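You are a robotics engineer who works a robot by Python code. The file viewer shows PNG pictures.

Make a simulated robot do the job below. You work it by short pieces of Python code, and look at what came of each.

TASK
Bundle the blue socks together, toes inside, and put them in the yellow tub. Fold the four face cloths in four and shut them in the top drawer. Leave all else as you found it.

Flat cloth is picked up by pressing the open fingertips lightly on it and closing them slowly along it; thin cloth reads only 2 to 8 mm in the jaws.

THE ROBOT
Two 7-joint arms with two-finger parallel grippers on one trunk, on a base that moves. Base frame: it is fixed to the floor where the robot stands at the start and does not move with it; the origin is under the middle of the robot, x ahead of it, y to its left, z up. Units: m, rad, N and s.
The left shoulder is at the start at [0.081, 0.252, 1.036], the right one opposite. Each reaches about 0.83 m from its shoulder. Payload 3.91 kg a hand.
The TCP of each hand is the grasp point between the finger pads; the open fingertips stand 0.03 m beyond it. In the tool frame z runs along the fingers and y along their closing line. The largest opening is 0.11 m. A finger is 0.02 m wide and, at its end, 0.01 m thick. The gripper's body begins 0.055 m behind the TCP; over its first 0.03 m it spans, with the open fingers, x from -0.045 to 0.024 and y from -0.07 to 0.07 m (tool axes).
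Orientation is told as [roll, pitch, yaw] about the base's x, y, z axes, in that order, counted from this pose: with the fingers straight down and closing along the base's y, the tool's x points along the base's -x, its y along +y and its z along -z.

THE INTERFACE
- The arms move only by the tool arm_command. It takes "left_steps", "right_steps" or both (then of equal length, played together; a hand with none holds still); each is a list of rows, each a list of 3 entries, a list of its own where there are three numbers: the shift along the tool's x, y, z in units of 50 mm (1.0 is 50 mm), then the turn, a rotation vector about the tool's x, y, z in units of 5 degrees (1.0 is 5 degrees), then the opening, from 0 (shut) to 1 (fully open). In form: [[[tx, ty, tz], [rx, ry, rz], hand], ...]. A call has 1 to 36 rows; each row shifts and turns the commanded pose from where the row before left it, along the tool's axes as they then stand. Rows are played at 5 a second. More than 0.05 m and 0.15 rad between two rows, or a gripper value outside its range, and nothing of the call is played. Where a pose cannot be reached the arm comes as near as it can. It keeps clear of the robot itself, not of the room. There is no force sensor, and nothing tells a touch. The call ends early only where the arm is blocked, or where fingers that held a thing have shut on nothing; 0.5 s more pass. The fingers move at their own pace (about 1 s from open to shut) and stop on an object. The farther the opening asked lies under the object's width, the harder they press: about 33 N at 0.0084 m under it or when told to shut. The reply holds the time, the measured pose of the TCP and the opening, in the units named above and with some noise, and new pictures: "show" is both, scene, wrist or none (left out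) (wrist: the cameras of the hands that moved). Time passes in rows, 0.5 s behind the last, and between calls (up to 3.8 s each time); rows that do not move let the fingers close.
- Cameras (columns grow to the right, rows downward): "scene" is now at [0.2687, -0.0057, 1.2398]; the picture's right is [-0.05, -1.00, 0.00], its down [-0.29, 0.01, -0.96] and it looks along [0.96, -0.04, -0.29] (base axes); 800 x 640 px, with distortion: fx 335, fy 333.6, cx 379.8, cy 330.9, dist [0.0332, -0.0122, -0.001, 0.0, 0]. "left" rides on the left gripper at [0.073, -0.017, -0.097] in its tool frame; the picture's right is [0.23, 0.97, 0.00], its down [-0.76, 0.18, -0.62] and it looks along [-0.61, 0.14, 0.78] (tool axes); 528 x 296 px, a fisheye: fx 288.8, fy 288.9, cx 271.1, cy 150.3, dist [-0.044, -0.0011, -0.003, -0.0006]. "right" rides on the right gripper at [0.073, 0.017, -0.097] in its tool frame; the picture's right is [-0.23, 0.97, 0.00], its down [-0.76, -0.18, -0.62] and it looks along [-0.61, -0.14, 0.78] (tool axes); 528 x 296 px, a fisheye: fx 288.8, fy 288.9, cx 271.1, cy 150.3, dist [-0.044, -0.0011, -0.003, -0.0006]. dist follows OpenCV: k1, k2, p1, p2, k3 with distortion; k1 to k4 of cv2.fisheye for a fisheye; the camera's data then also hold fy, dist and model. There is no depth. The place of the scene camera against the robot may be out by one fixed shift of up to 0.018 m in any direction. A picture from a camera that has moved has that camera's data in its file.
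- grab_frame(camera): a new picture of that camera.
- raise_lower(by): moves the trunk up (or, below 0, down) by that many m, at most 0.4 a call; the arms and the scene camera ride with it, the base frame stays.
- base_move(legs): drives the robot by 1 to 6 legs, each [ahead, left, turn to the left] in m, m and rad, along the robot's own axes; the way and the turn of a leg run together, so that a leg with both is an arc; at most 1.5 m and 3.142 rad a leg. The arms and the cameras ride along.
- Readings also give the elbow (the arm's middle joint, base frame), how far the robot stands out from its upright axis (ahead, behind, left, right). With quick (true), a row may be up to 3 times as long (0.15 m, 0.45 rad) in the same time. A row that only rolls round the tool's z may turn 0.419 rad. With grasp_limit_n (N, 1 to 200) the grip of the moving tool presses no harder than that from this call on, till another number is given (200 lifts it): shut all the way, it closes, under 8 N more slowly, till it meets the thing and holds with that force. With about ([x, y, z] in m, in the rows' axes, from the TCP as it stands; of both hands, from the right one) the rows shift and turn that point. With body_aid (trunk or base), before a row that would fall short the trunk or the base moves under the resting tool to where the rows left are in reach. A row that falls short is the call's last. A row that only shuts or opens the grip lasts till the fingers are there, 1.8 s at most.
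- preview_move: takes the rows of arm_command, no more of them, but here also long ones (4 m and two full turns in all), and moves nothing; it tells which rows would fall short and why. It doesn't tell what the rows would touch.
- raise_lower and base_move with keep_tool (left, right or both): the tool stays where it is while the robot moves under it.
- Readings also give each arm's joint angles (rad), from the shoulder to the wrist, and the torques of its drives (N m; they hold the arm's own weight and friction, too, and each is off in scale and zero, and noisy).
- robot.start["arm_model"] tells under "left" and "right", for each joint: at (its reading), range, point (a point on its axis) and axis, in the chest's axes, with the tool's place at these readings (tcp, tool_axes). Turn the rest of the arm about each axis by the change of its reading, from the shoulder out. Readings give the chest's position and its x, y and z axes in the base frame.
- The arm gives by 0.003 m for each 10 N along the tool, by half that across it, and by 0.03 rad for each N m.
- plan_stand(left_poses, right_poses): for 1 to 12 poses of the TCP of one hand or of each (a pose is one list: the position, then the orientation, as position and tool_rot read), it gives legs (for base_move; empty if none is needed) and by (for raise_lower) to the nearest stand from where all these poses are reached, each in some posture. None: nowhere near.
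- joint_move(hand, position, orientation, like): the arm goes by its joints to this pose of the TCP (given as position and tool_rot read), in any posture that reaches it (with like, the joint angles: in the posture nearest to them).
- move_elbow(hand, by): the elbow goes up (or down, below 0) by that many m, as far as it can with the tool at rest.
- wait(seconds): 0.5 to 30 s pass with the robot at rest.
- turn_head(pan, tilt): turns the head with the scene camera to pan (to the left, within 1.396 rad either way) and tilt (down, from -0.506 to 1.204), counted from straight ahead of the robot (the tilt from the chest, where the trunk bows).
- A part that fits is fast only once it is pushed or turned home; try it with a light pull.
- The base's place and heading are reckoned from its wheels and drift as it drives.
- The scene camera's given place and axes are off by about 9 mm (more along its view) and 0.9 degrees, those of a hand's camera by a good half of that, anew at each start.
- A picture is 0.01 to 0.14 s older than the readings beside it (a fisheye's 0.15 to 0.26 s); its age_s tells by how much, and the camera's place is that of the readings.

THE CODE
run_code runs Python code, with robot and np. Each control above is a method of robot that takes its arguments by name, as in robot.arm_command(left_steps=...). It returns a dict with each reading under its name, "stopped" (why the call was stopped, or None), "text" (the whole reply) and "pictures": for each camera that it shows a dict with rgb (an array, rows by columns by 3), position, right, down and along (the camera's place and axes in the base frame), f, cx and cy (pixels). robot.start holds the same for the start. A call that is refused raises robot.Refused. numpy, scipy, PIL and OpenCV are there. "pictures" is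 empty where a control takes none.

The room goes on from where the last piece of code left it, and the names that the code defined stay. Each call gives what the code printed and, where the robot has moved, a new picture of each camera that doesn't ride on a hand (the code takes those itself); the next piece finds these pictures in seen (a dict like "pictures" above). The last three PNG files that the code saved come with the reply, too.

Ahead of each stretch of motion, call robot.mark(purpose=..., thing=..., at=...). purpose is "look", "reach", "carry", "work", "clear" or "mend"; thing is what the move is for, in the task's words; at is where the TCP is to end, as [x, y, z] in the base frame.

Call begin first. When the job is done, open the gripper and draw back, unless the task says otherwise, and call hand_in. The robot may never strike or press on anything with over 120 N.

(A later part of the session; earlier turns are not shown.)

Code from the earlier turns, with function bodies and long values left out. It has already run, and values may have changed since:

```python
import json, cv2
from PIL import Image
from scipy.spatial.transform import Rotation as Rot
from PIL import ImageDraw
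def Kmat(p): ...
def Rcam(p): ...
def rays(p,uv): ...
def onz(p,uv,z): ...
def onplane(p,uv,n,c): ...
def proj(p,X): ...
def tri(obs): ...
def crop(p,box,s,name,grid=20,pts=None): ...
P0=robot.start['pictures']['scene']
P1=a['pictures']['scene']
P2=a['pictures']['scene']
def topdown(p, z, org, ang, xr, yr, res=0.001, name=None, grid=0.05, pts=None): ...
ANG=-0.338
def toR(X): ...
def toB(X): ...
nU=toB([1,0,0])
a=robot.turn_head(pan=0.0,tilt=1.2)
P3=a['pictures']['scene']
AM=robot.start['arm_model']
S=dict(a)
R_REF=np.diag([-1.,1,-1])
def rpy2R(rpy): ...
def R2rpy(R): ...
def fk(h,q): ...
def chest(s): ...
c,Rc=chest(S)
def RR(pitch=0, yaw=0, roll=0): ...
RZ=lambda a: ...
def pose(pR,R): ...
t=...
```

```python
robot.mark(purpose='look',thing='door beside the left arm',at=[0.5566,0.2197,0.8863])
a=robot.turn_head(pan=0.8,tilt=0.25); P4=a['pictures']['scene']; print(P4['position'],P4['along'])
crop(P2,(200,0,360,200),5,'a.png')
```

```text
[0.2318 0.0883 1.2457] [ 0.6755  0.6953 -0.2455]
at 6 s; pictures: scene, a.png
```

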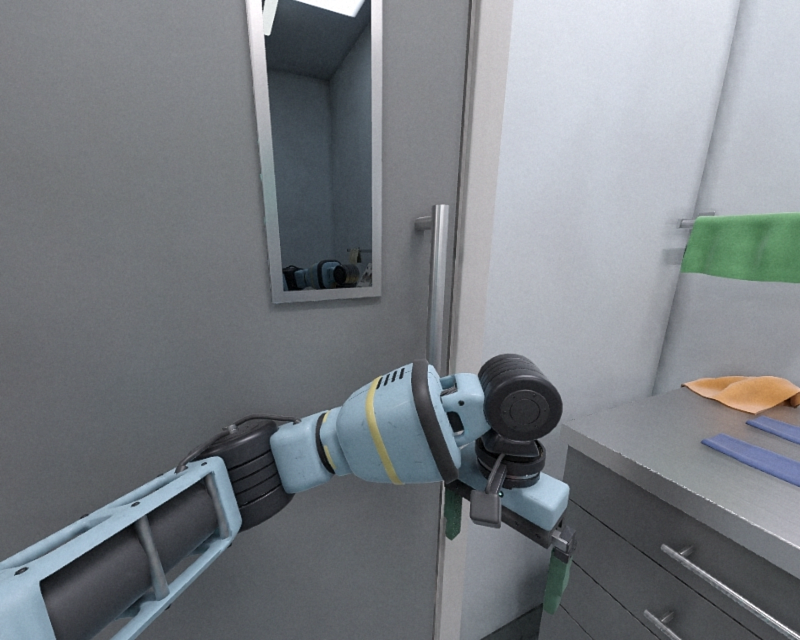

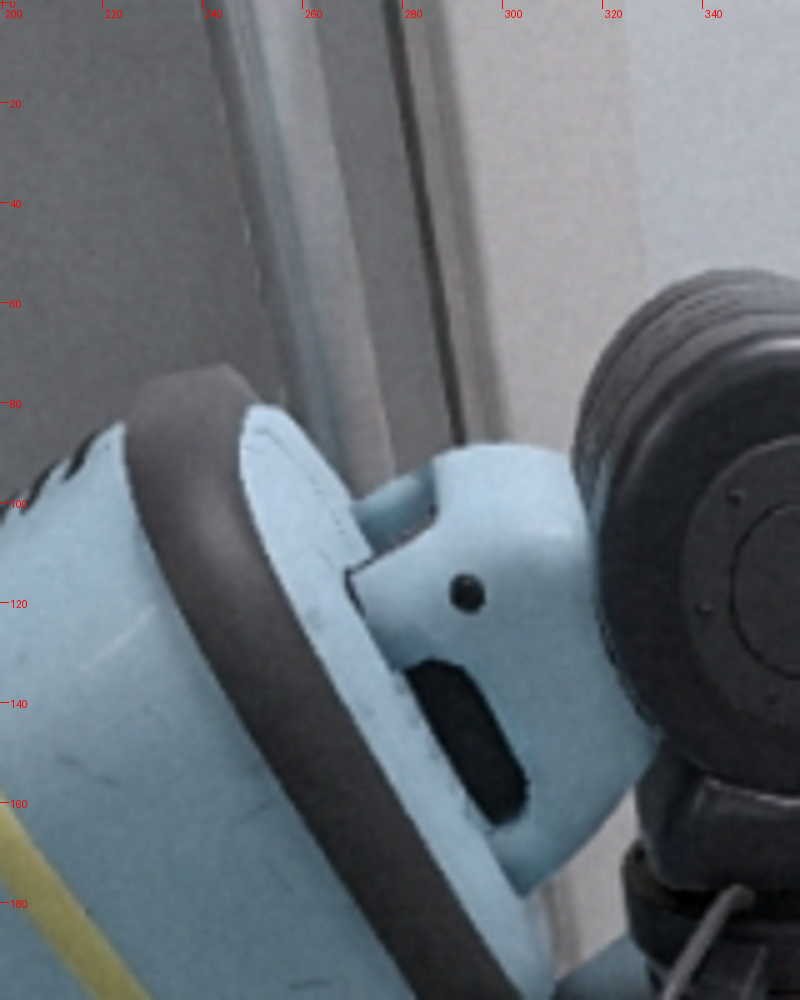

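```python
nV=toB([0,1,0])
for v in (0.62,0.63):
    X=toR(onplane(P4,[(418,223),(466,150),(275,303),(380,296)],nV,v)); print(X)
    print('bar',toR(onplane(P4,[(432,223),(440,223),(448,223),(441,205)],nU,X[0,0])))
print('wall corner',toR(onplane(P4,[(728,60),(660,370)],nU,1.38)))
print('frame',toR(onplane(P4,[(503,100),(478,100)],nV,0.60)))
print('post',toR(tri([(P0,(599,450)),(P3,(684,23))])[0]), toR(tri([(P1,(449,341)),(P3,(672,239))])[0]))
print('rail end',toR(tri([(P0,(293,207)),(P4,(679,223))])[0]),'green BL',toR(tri([(P0,(302,247)),(P4,(681,271))])[0]))
print(toR(onz(P1,[(611,225),(483,183),(590,280),(470,240)],0.93)))
```

```text
[[0.4655 0.62   1.2796]
 [0.5463 0.62   1.3868]
 [0.2485 0.62   1.1721]
 [0.4023 0.62   1.1723]]
bar [[0.4655 0.5818 1.2773]
 [0.4655 0.5622 1.2761]
 [0.4655 0.5439 1.275 ]
 [0.4655 0.5618 1.2991]]
[[0.4715 0.63   1.2803]
 [0.5541 0.63   1.3899]
 [0.2498 0.63   1.1705]
 [0.4069 0.63   1.1707]]
bar [[0.4715 0.591  1.278 ]
 [0.4715 0.5709 1.2768]
 [0.4715 0.5522 1.2757]
 [0.4715 0.5705 1.3002]]
wall corner [[1.38   0.6922 1.6866]
 [1.38   0.6911 0.8724]]
frame [[0.5919 0.6    1.4526]
 [0.5462 0.6    1.4459]]
post [ 0.8195 -0.1227  0.8857] [ 0.5058 -0.1451  0.8513]
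rail end [1.2057 0.6401 1.2986] green BL [1.1717 0.6001 1.1866]
[[ 0.5955 -0.4299  0.93  ]
 [ 0.7862 -0.32    0.93  ]
 [ 0.4897 -0.3107  0.93  ]
 [ 0.6135 -0.2121  0.93  ]]
at 6 s; pictures: none, as the robot has not moved
```

```python
from scipy.spatial.transform import Slerp
CMD={}; GRIP={'left':1.0,'right':1.0}; LOG=[]
def meas(h,s=None):
    s=s or S
    return toR(s[h+'_position']), RZ(-ANG)@rpy2R(s[h+'_tool_rot'])
def upd(a,sync=False):
    global S
    if 'left_position' in a: S=dict(a); LOG.append({k:v for k,v in a.items() if k not in('pictures','text')})
    if sync or a.get('stopped'):
        for h in('left','right'): CMD[h]=meas(h)
    if a.get('stopped'): print('STOPPED:',a['stopped'])
    return a
def ori(R):
    f=R[:,2]; return 'fing %s close %s'%(np.round(f,2),np.round(R[:,1],2))
def status():
    c,Rc=chest(S); b=S['robot x, y, heading']
    print('t',S['t'],'base',toR([b[0],b[1]]),'head %.1f'%np.degrees(b[2]-ANG),'chest',toR(c),'bow %.2f'%np.arcsin(-Rc[2,0]),'out',S['stands out'],'trunk',S['trunk travel left (down, up)'])
    for h in('left','right'):
        p,R=meas(h); print(h,p,ori(R),'w',S[h+'_gripper_width'],'elb',toR(S[h+'_elbow']),'q',np.round(S[h+'_joint angles'],2),'cmd-meas',np.round(CMD[h][0]-p,4))
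def make_rows(segs,start=None,grip=None):
    # segs: list of dict(left=(p,R,g), right=(p,R,g), v=m/row, w=rad/row, n=rows); None keeps
    cur=dict(start or CMD); g=dict(grip or GRIP); hands=[h for h in('left','right') if any(h in s for s in segs)]
    traj={h:[(cur[h][0],cur[h][1],g[h])] for h in hands}
    for s in segs:
        n=s.get('n',1); T={}
        for h in hands:
            p0,R0_,g0=traj[h][-1]; t=s.get(h,(None,None,None)); t=tuple(t)+(None,)*(3-len(t))
            p1=p0 if t[0] is None else np.array(t[0],float); R1=R0_ if t[1] is None else t[1]; g1=g0 if t[2] is None else t[2]
            T[h]=(p0,R0_,g0,p1,R1,g1)
            n=max(n,int(np.ceil(np.linalg.norm(p1-p0)/s.get('v',0.04)-1e-6)),int(np.ceil(Rot.from_matrix(R0_.T@R1).magnitude()/s.get('w',0.14)-1e-6)))
        for h in hands:
            p0,R0_,g0,p1,R1,g1=T[h]; rv=Rot.from_matrix(R0_.T@R1).as_rotvec()
            for i in range(1,n+1):
                f=i/n; traj[h].append((p0+(p1-p0)*f,R0_@Rot.from_rotvec(rv*f).as_matrix(),g1 if s.get('gnow') else g0+(g1-g0)*f))
    rows={}
    for h in hands:
        rows[h]=[]
        for (p0,R0_,g0),(p1,R1,g1) in zip(traj[h][:-1],traj[h][1:]):
            rows[h].append([list(map(float,R0_.T@(p1-p0)/0.05)),list(map(float,np.degrees(Rot.from_matrix(R0_.T@R1).as_rotvec())/5)),float(np.clip(g1,0,1))])
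    return rows,traj
def prev(segs):
    rows,traj=make_rows(segs); n=len(next(iter(rows.values())))
    if n>36: rows,traj=make_rows([dict(s,v=1,w=1,n=1) for s in segs])
    t=robot.preview_move(**{h+'_steps':r for h,r in rows.items()}); print(n,'rows:',t['text']); return t
def go(segs,show=None,**kw):
    rows,traj=make_rows(segs); n=len(next(iter(rows.values()))); a=None
    for i in range(0,n,36):
        j=min(n,i+36); args={h+'_steps':r[i:j] for h,r in rows.items()}
        if show and j==n: args['show']=show
        a=robot.arm_command(**args,**kw)
        for h in rows: CMD[h]=traj[h][j][:2]; GRIP[h]=traj[h][j][2]
        upd(a)
        if a['stopped']: print(a['text'][:400]); break
    return a
def mark(purpose,thing,at): robot.mark(purpose=purpose,thing=thing,at=list(map(float,toB(at))))
upd(a,True); status()
pL=toR([0.62,0.16,0.90])
mark('reach','blue socks',pL+[0,0,0.19])
a=go([dict(left=(pL,None))]); status()
a=upd(robot.raise_lower(by=0.19),True); status(); print(a['text'][:200])
```

```text
t 6.0 base [0.0027 0.0028] head 19.2 chest [0.061  0.0213 1.0473] bow 0.59 out [0.61, 0.32, 0.51, 0.58] trunk [-0.297, 0.217]
left [0.4523 0.3918 0.8863] fing [ 0.01  0.   -1.  ] close [-0.33  0.95  0.  ] w 0.11 elb [0.193  0.5248 0.9719] q [ 1.88  0.64 -1.04  1.66  1.36 -1.93  0.91] cmd-meas [0. 0. 0.]
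right [ 0.5873 -0.1207  0.9306] fing [ 0.  0. -1.] close [-0.33  0.94  0.  ] w 0.11 elb [ 0.4398 -0.3892  1.076 ] q [ 2.35  0.99 -1.57  1.8   1.71 -1.7   0.83] cmd-meas [0. 0. 0.]
t 7.1 base [0.0028 0.0027] head 19.2 chest [0.0609 0.0212 1.0467] bow 0.59 out [0.67, 0.32, 0.44, 0.58] trunk [-0.297, 0.217]
left [0.5317 0.3563 0.9004] fing [ 0.  0. -1.] close [-0.32  0.95  0.  ] w 0.11 elb [0.2532 0.4739 1.024 ] q [ 2.1   0.42 -1.29  1.29  1.44 -1.8   0.83] cmd-meas [ 0.0001  0.0003 -0.0004]
right [ 0.5873 -0.1207  0.9308] fing [ 0.  0. -1.] close [-0.33  0.94  0.  ] w 0.11 elb [ 0.4398 -0.3892  1.076 ] q [ 2.36  0.99 -1.57  1.8   1.71 -1.7   0.83] cmd-meas [ 0.      0.     -0.0002]
t 10.1 base [0.0028 0.0028] head 19.2 chest [0.006  0.0021 1.2395] bow 0.24 out [0.67, 0.28, 0.37, 0.55] trunk [-0.487, 0.027]
left [0.5324 0.3572 1.0886] fing [ 0.01  0.   -1.  ] close [-0.32  0.95  0.  ] w 0.11 elb [0.2379 0.3911 1.1869] q [ 1.61  0.18 -0.88  0.9   0.97 -1.92  0.53] cmd-meas [0. 0. 0.]
right [ 0.5883 -0.1209  1.1191] fing [ 0.    0.01 -1.  ] close [-0.33  0.94  0.  ] w 0.11 elb [ 0.4159 -0.3542  1.2001] q [ 1.61  0.8  -1.04  1.56  1.42 -1.94  0.7 ] cmd-meas [0. 0. 0.]
t: 10.1
left_position: [0.6207, 0.1605, 1.0886]
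left_tool_rot: [0.0, -0.007, -0.007]
left_gripper_width: 0.11
left_joint angles: [1.607, 0.183, -0.878, 0.904, 0.974, -1.922, 0.532]
left_joint torques:
at 10 s; pictures: scene
```

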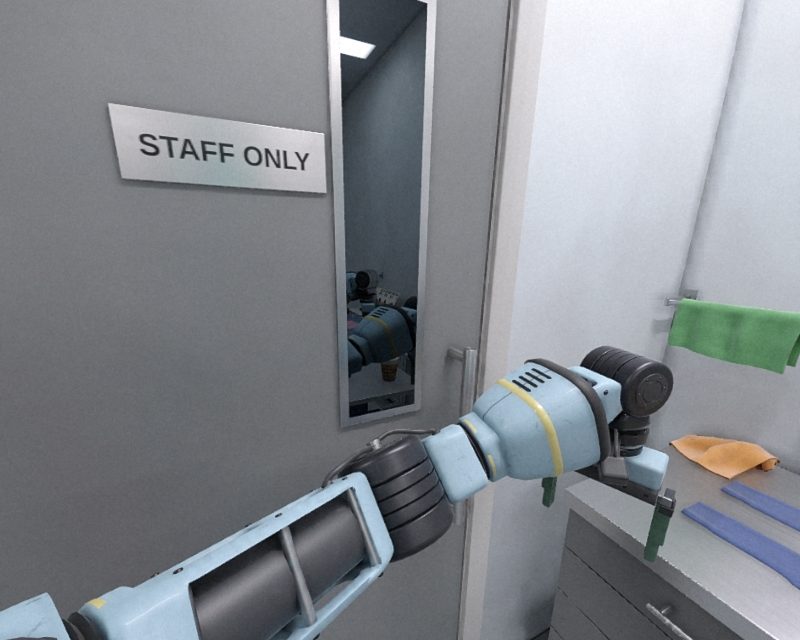

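```python
P5=seen['scene']
def se2leg(tgt_uv,tgt_head_deg):
    b=S['robot x, y, heading']; d=toB(tgt_uv)-np.array(b[:2]); th=np.radians(tgt_head_deg)+ANG-b[2]
    d=RZ(-b[2])[:2,:2]@d
    if abs(th)>1e-4:
        V=np.array([[np.sin(th),-(1-np.cos(th))],[1-np.cos(th),np.sin(th)]])/th; d=np.linalg.solve(V,d)
    return [float(d[0]),float(d[1]),float(th)]
mark('reach','blue socks',[1.09,0.31,1.09])
a=upd(robot.turn_head(pan=0.0,tilt=0.9)); P6=a['pictures']['scene']; print(P6['position'],P6['along'])
Image.fromarray(P6['rgb']).save('a.png')
leg=se2leg([0.2,0.145],0); print(leg)
a=upd(robot.base_move(legs=[leg]),True); status(); P7=a['pictures']['scene']
```

```text
[0.1413 0.     1.386 ] [ 0.6226  0.0005 -0.7826]
[0.21923794445505226, 0.10786154595794854, -0.335]
t 14.0 base [0.1928 0.1423] head 0.5 chest [0.1992 0.1408 1.2392] bow 0.24 out [0.67, 0.28, 0.37, 0.55] trunk [-0.488, 0.027]
left [0.8124 0.3047 1.0907] fing [ 0.01 -0.   -1.  ] close [0. 1. 0.] w 0.11 elb [0.546  0.4336 1.188 ] q [ 1.61  0.18 -0.88  0.91  0.97 -1.92  0.53] cmd-meas [0. 0. 0.]
right [ 0.7093 -0.1646  1.1213] fing [ 0.01  0.   -1.  ] close [-0.  1.  0.] w 0.11 elb [ 0.4719 -0.3293  1.2009] q [ 1.61  0.8  -1.04  1.56  1.42 -1.95  0.7 ] cmd-meas [0. 0. 0.]
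at 14 s; pictures: scene, a.png
```

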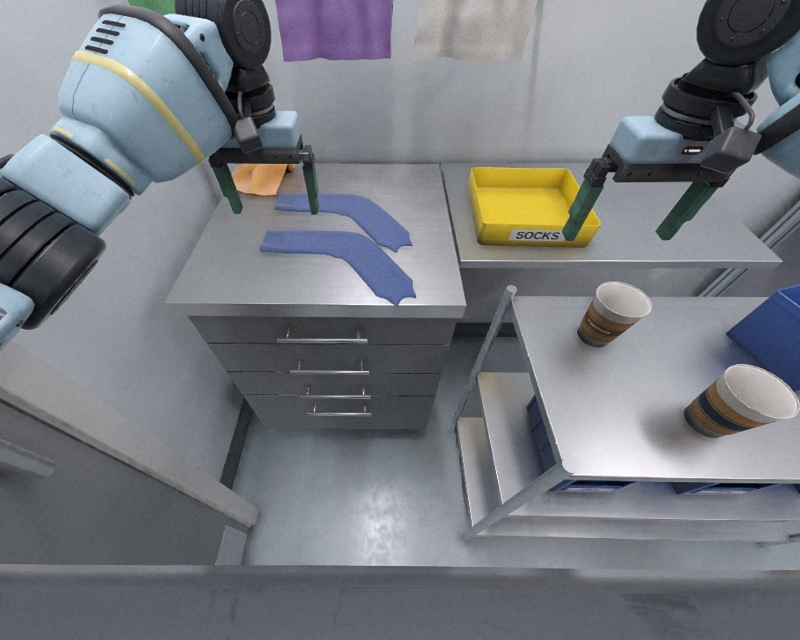

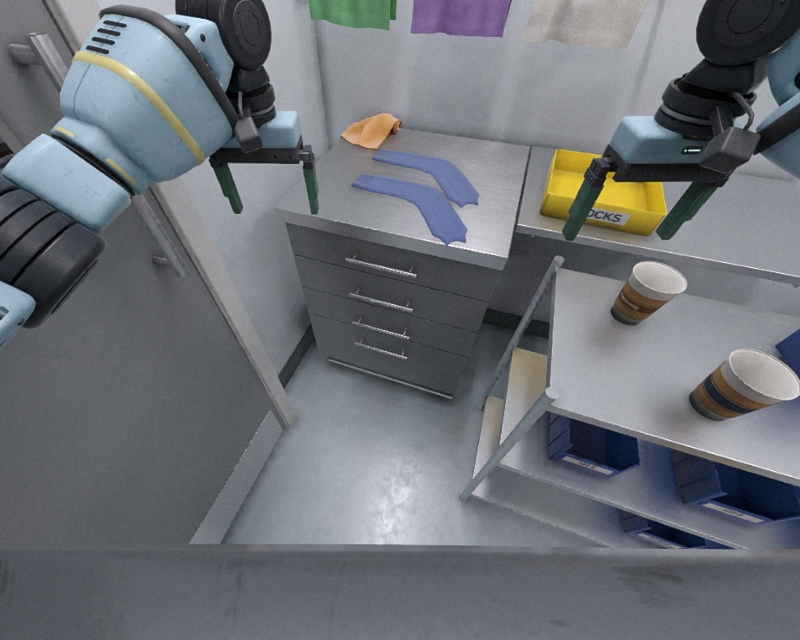

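```python
H={'purBL':[(P0,(388,253)),(P6,(412,32)),(P7,(284,60))],'purBR':[(P0,(469,253)),(P6,(504,37)),(P7,(391,58))],
'whBL':[(P0,(488,254)),(P6,(526,37)),(P7,(415,56))],'whBR':[(P0,(583,255)),(P6,(627,47)),(P7,(520,60))],
'grBL':[(P0,(302,247)),(P6,(312,20)),(P4,(681,271))],'grBR':[(P0,(370,251)),(P6,(389,28))],
'FL':[(P0,(232,396)),(P6,(277,207)),(P7,(166,302))],'FR':[(P0,(535,447)),(P6,(507,257)),(P7,(466,305))],
'BR':[(P0,(513,338.5)),(P6,(529,146)),(P7,(440,163))],
'h1L':[(P0,(315.5,458.5)),(P6,(345,259)),(P7,(277,340))],'h1R':[(P0,(412,479)),(P6,(417,275)),(P7,(367,341))],
'tubBL':[(P0,(543,338)),(P6,(557,150)),(P7,(471,168))],'tubFL':[(P0,(556,373)),(P6,(545,191)),(P7,(477,218))],
'post1':[(P0,(599,450)),(P6,(560,260)),(P7,(512,290))],'post2':[(P1,(449,341)),(P6,(552,393)),(P7,(568,467))],
'toeN1':[(P0,(450.5,433)),(P6,(447,244)),(P7,(396,304))],'cuffN':[(P0,(329,371)),(P6,(351,184)),(P7,(260,250))]}
for k,v in H.items():
    X,e=tri(v); print(k,toR(X),e)
print(toR(onz(P7,[(466,538),(453,430),(255,530),(247,400)],0)))
topdown(P7,0.9,(0,0),ANG,(0.7,1.45),(-0.45,0.65),0.001,'a.png');
```

```text
purBL [1.2807 0.3625 1.1695] [0.0031, 0.0029, 0.0017]
purBR [1.2861 0.1232 1.1729] [0.0008, 0.002, 0.0014]
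whBL [1.3108 0.07   1.1705] [0.0021, 0.0031, 0.0023]
whBR [ 1.2606 -0.1571  1.1744] [0.0036, 0.0042, 0.0016]
grBL [1.239  0.633  1.1839] [0.0042, 0.0032, 0.0039]
grBR [1.303  0.4319 1.1721] [0.0004, 0.0004]
FL [0.7858 0.5624 0.9035] [0.0088, 0.0068, 0.002]
FR [ 0.7927 -0.0248  0.8944] [0.0046, 0.0046, 0.0022]
BR [ 1.3646 -0.0289  0.9043] [0.0041, 0.0053, 0.0041]
h1L [0.7796 0.3753 0.791 ] [0.0056, 0.0042, 0.0031]
h1R [0.7783 0.1744 0.7925] [0.0064, 0.0061, 0.0014]
tubBL [ 1.2476 -0.0956  0.9478] [0.0028, 0.0034, 0.002]
tubFL [ 1.0338 -0.0836  0.9337] [0.0101, 0.0074, 0.0028]
post1 [ 0.8791 -0.149   0.8528] [0.0038, 0.0036, 0.002]
post2 [ 0.4915 -0.138   0.8666] [0.0004, 0.0014, 0.0017]
toeN1 [0.8018 0.1135 0.8881] [0.0049, 0.0055, 0.0016]
cuffN [0.942  0.4157 0.9119] [0.0051, 0.005, 0.003]
[[ 0.5056 -0.1597  0.    ]
 [ 0.8974 -0.1665  0.    ]
 [ 0.5258  0.5869  0.    ]
 [ 1.0331  0.7465  0.    ]]
at 14 s; pictures: a.png
```

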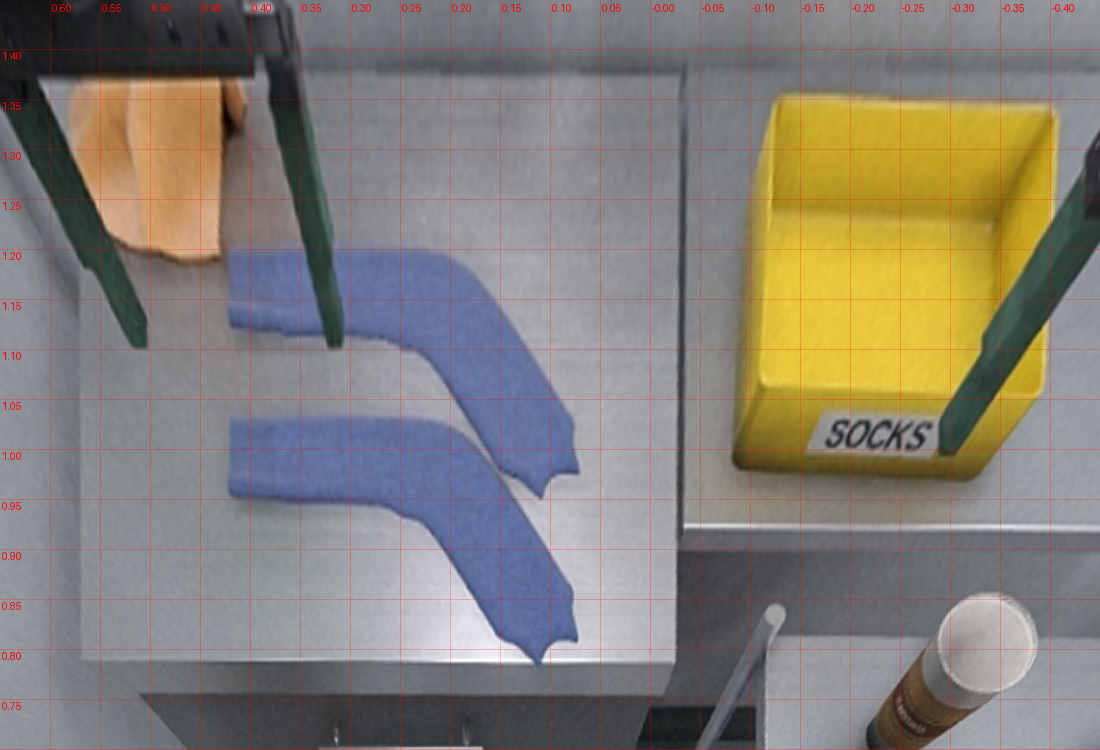

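```python
mark('reach','blue socks',[1.15,0.305,1.09])
leg=se2leg([0.53,0.142],0); print(leg)
a=upd(robot.base_move(legs=[leg]),True); status(); P8=a['pictures']['scene']
def grab(c): return robot.grab_frame(camera=c)['pictures'][c]
def hands(name='h.png',s=1.5):
    L=grab('left');R=grab('right')
    im=Image.fromarray(np.vstack([L['rgb'][::-1,::-1],R['rgb'][::-1,::-1]])); im.resize((int(im.width*s),int(im.height*s)),Image.BICUBIC).save(name); return L,R
L8,R8=hands()
```

```text
[0.3371711119065207, -0.0016408735524924135, -0.008000000000000007]
STOPPED: stopped in leg 1: the robot was blocked (the scanner: something stands in the base's way); the commanded pose is now the measured one
t 20.4 base [0.4641 0.1416] head 0.1 chest [0.4677 0.1398 1.2395] bow 0.24 out [0.67, 0.28, 0.37, 0.55] trunk [-0.488, 0.027]
left [1.0816 0.3011 1.0903] fing [ 0.01 -0.   -1.  ] close [0. 1. 0.] w 0.11 elb [0.8152 0.4307 1.1882] q [ 1.61  0.18 -0.88  0.91  0.97 -1.92  0.53] cmd-meas [0. 0. 0.]
right [ 0.9772 -0.1675  1.1211] fing [ 0.01  0.   -1.  ] close [0. 1. 0.] w 0.11 elb [ 0.7375 -0.3312  1.201 ] q [ 1.61  0.8  -1.04  1.56  1.42 -1.95  0.7 ] cmd-meas [0. 0. 0.]
at 20 s; pictures: scene, h.png
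```

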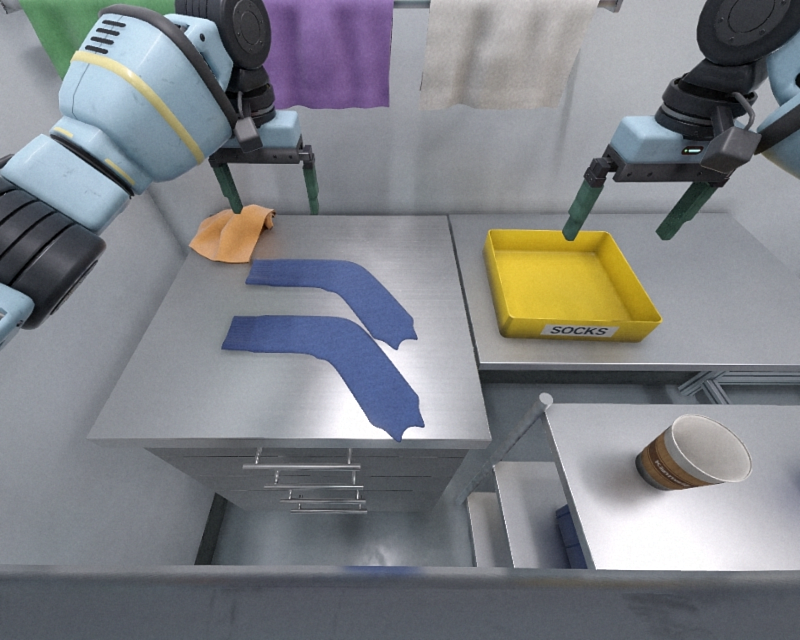

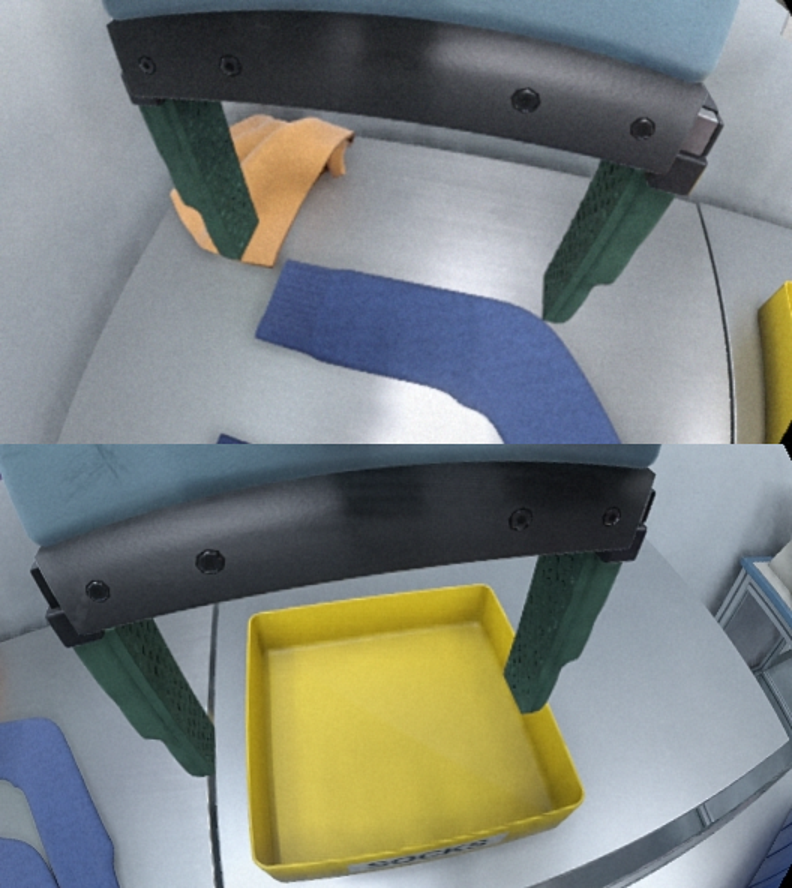

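```python
print(a['text'][:300])
mark('reach','blue socks',[1.15,0.345,1.09])
leg=se2leg([0.53,0.185],0); print(leg)
a=upd(robot.base_move(legs=[leg]),True); status(); P9=a['pictures']['scene']
L9,R9=hands()
```

```text
t: 20.4
left_position: [1.1202, -0.0746, 1.0903]
left_tool_rot: [0.0, -0.009, -0.342]
left_gripper_width: 0.11
left_joint angles: [1.609, 0.183, -0.878, 0.908, 0.974, -1.922, 0.534]
left_joint torques: [22.16, 1.01, 4.43, 3.55, 0.1, -0.02, 0.14]
left_elbow: [0.9119, 0.136, 1.1882]
right_position: [0
[0.06592029491716644, 0.0433583434764008, -0.0010000000000000009]
t 22.0 base [0.5255 0.1849] head -0.1 chest [0.5326 0.1825 1.2395] bow 0.24 out [0.67, 0.28, 0.37, 0.55] trunk [-0.488, 0.027]
left [1.1468 0.3436 1.091 ] fing [ 0.01 -0.   -1.  ] close [0.01 1.   0.  ] w 0.11 elb [0.8806 0.4738 1.1881] q [ 1.61  0.18 -0.88  0.91  0.97 -1.92  0.53] cmd-meas [0. 0. 0.]
right [ 1.0414 -0.1248  1.1215] fing [ 0.01  0.   -1.  ] close [0. 1. 0.] w 0.11 elb [ 0.803  -0.2878  1.201 ] q [ 1.61  0.8  -1.04  1.56  1.42 -1.95  0.7 ] cmd-meas [0. 0. 0.]
at 22 s; pictures: scene, h.png
```

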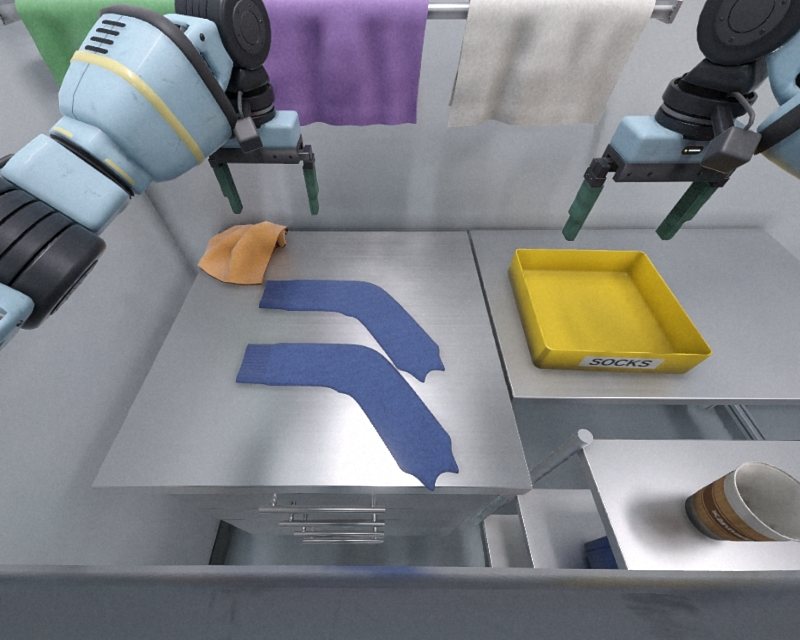

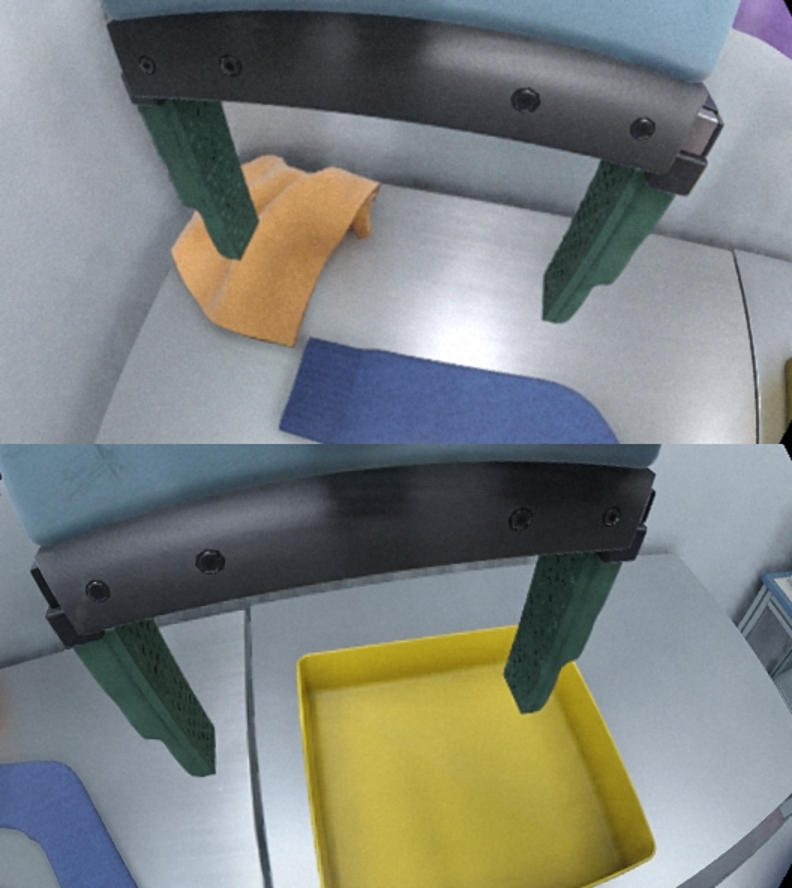

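```python
def tips(h,s=None):
    s=s or S
    p=np.array(s[h+'_position']);R=rpy2R(s[h+'_tool_rot']);w=s[h+'_gripper_width']/2
    return np.array([p+R@np.array([x,sg*(w+y),0.03]) for sg in(1,-1) for x,y in((0.01,0),(0.01,0.01),(-0.01,0.01),(-0.01,0))])
S9=dict(S)
crop(P9,(190,160,470,400),5,'a.png',pts=proj(P9,tips('left')))
crop(P9,(490,180,730,390),5,'b.png',pts=proj(P9,tips('right')))
def two(pa,pb,box,s,name,pa_pts=None,pb_pts=None):
    crop(pa,box,s,'_1.png',pts=pa_pts);crop(pb,box,s,'_2.png',pts=pb_pts)
    Image.fromarray(np.vstack([np.array(Image.open('_1.png')),np.array(Image.open('_2.png'))])).save(name)
    import os; os.remove('_1.png'); os.remove('_2.png')
two(L8,L9,(20,0,440,200),3.5,'c.png',None,proj(L9,tips('left')))
```

```text
at 22 s; pictures: a.png, b.png, c.png
```

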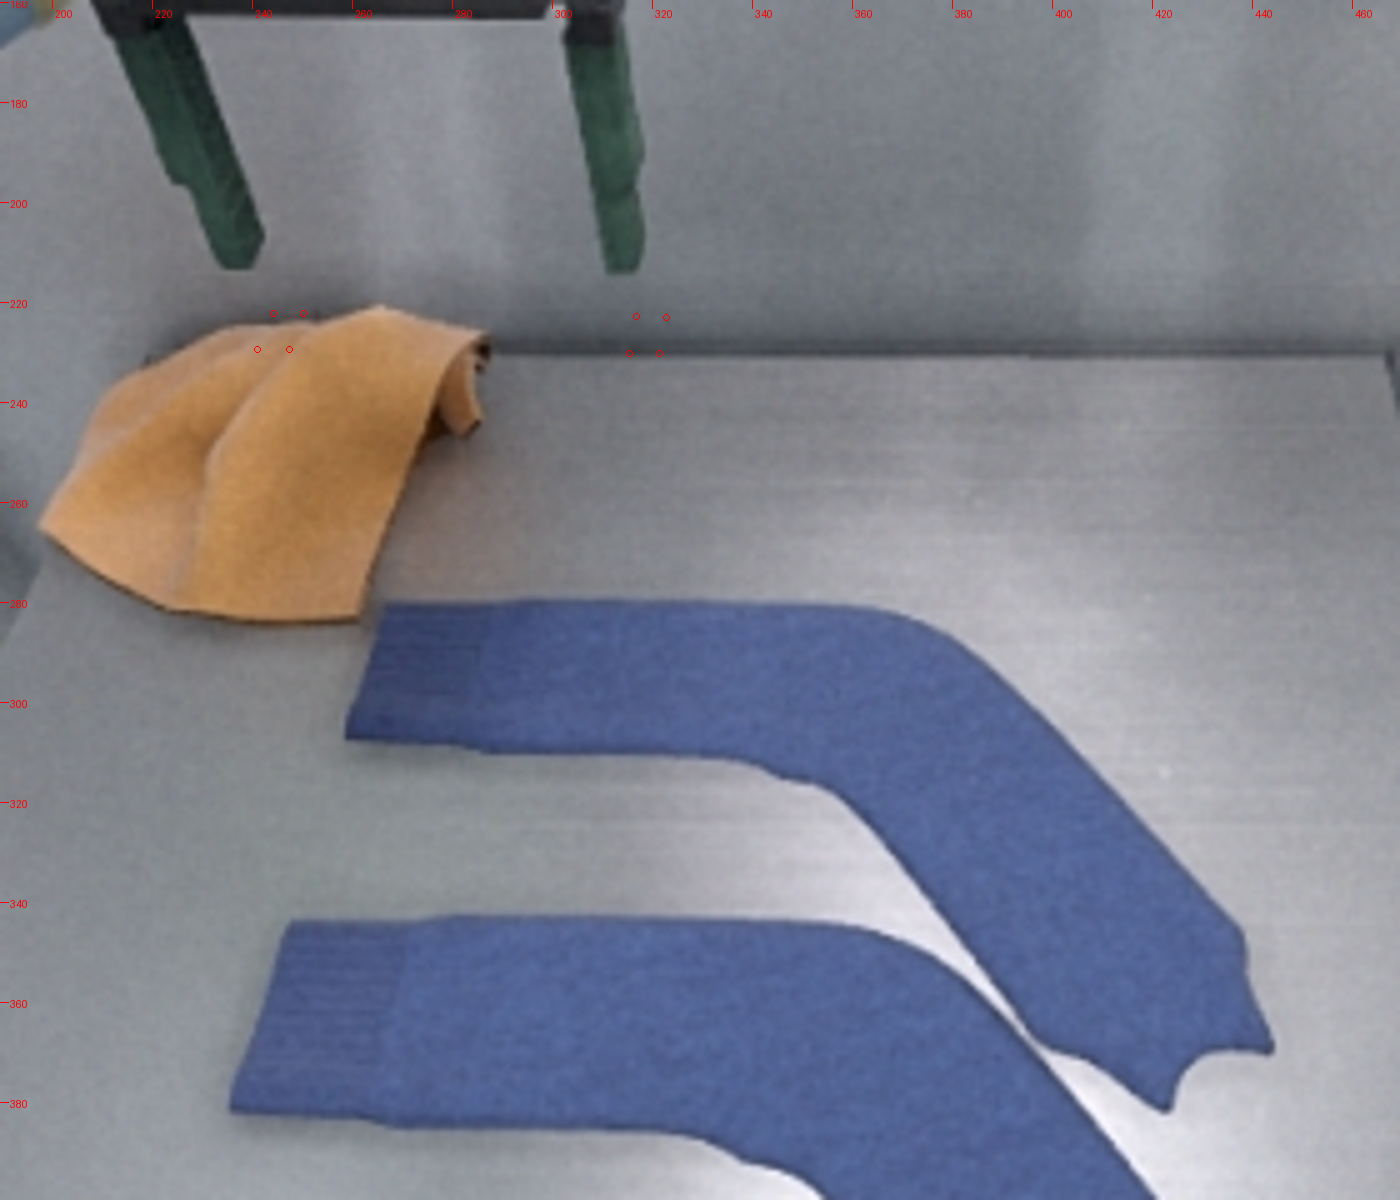

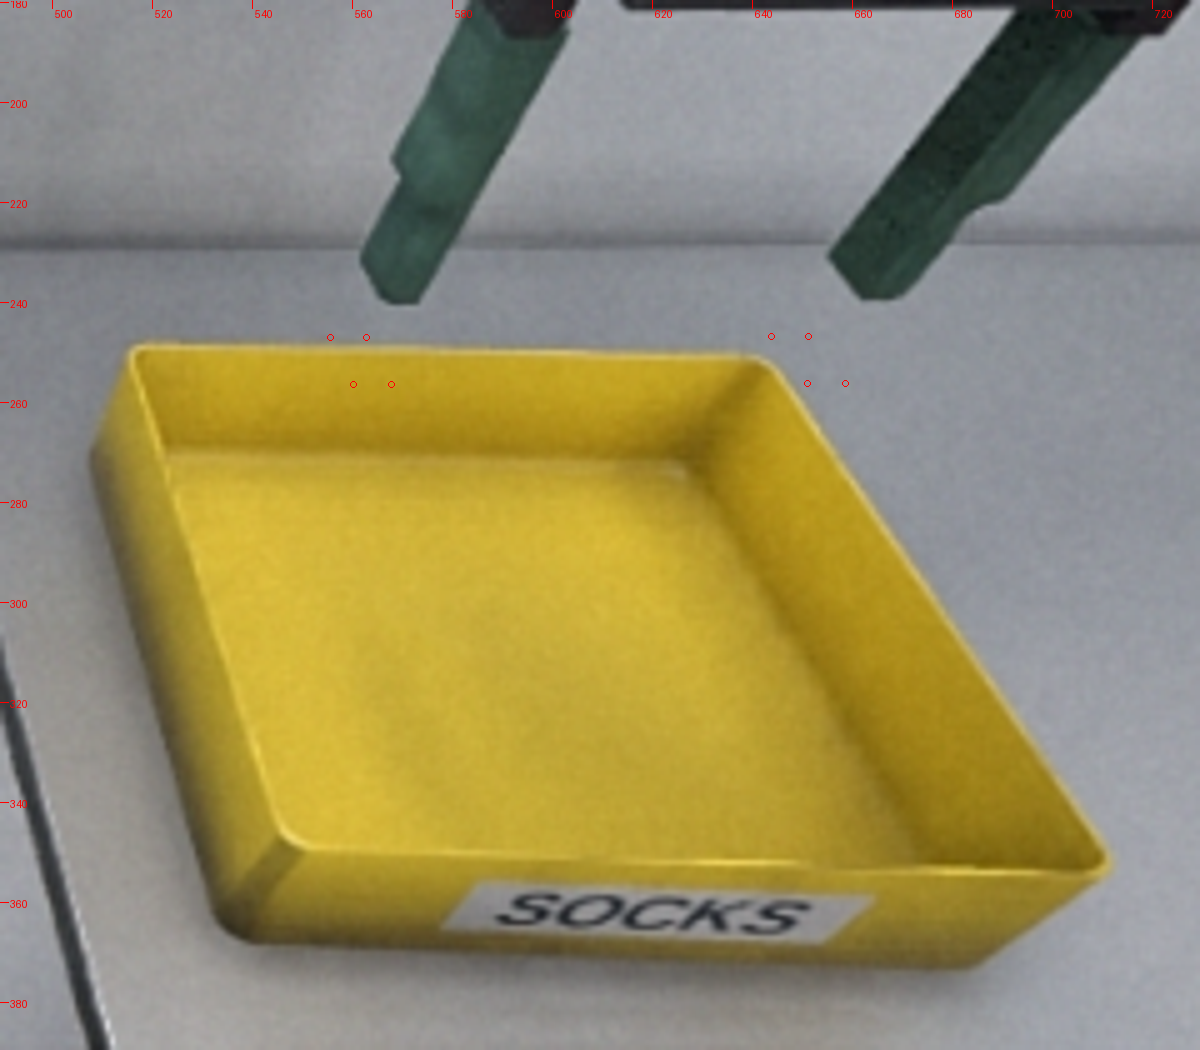

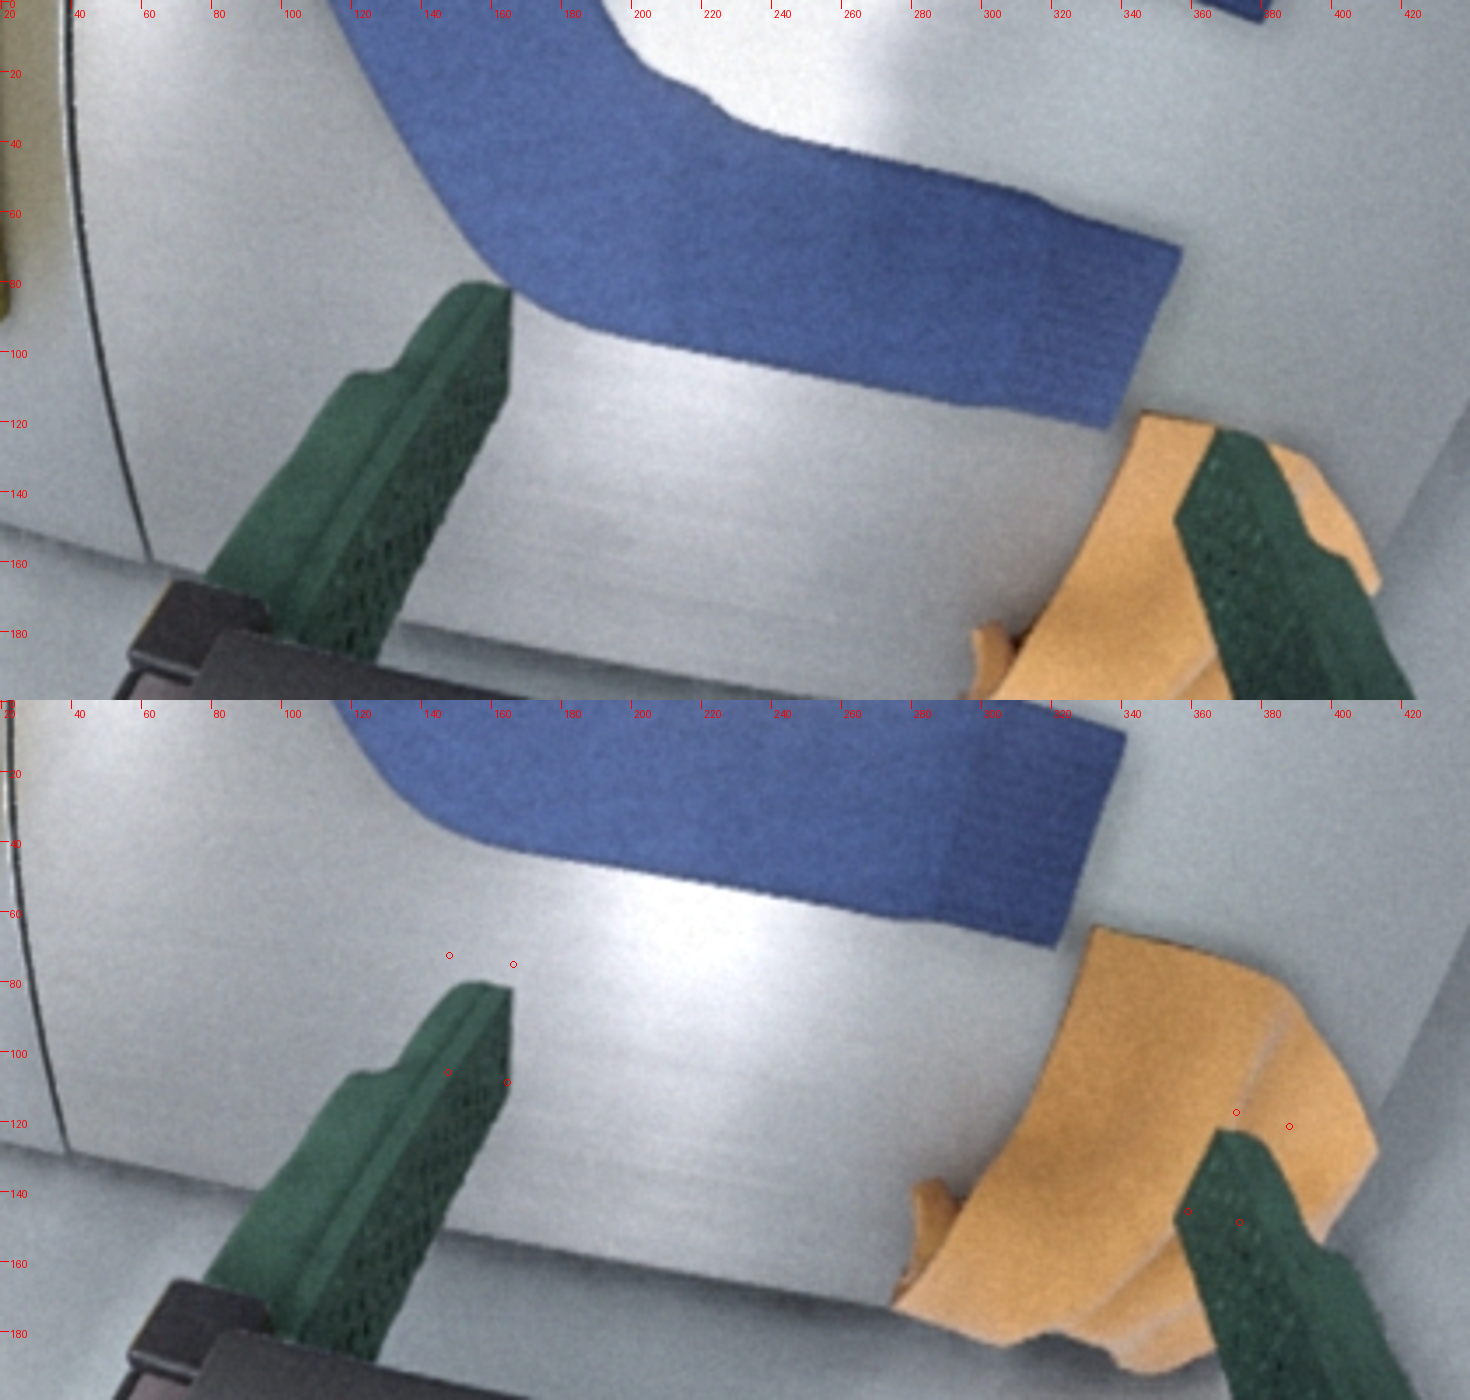

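```python
crop(P8,(180,195,480,450),4.5,'a.png')
two(R8,R9,(120,0,528,200),3.5,'b.png',None,proj(R9,tips('right')))
crop(P9,(80,330,560,530),3,'c.png')
```

```text
at 22 s; pictures: a.png, b.png, c.png
```

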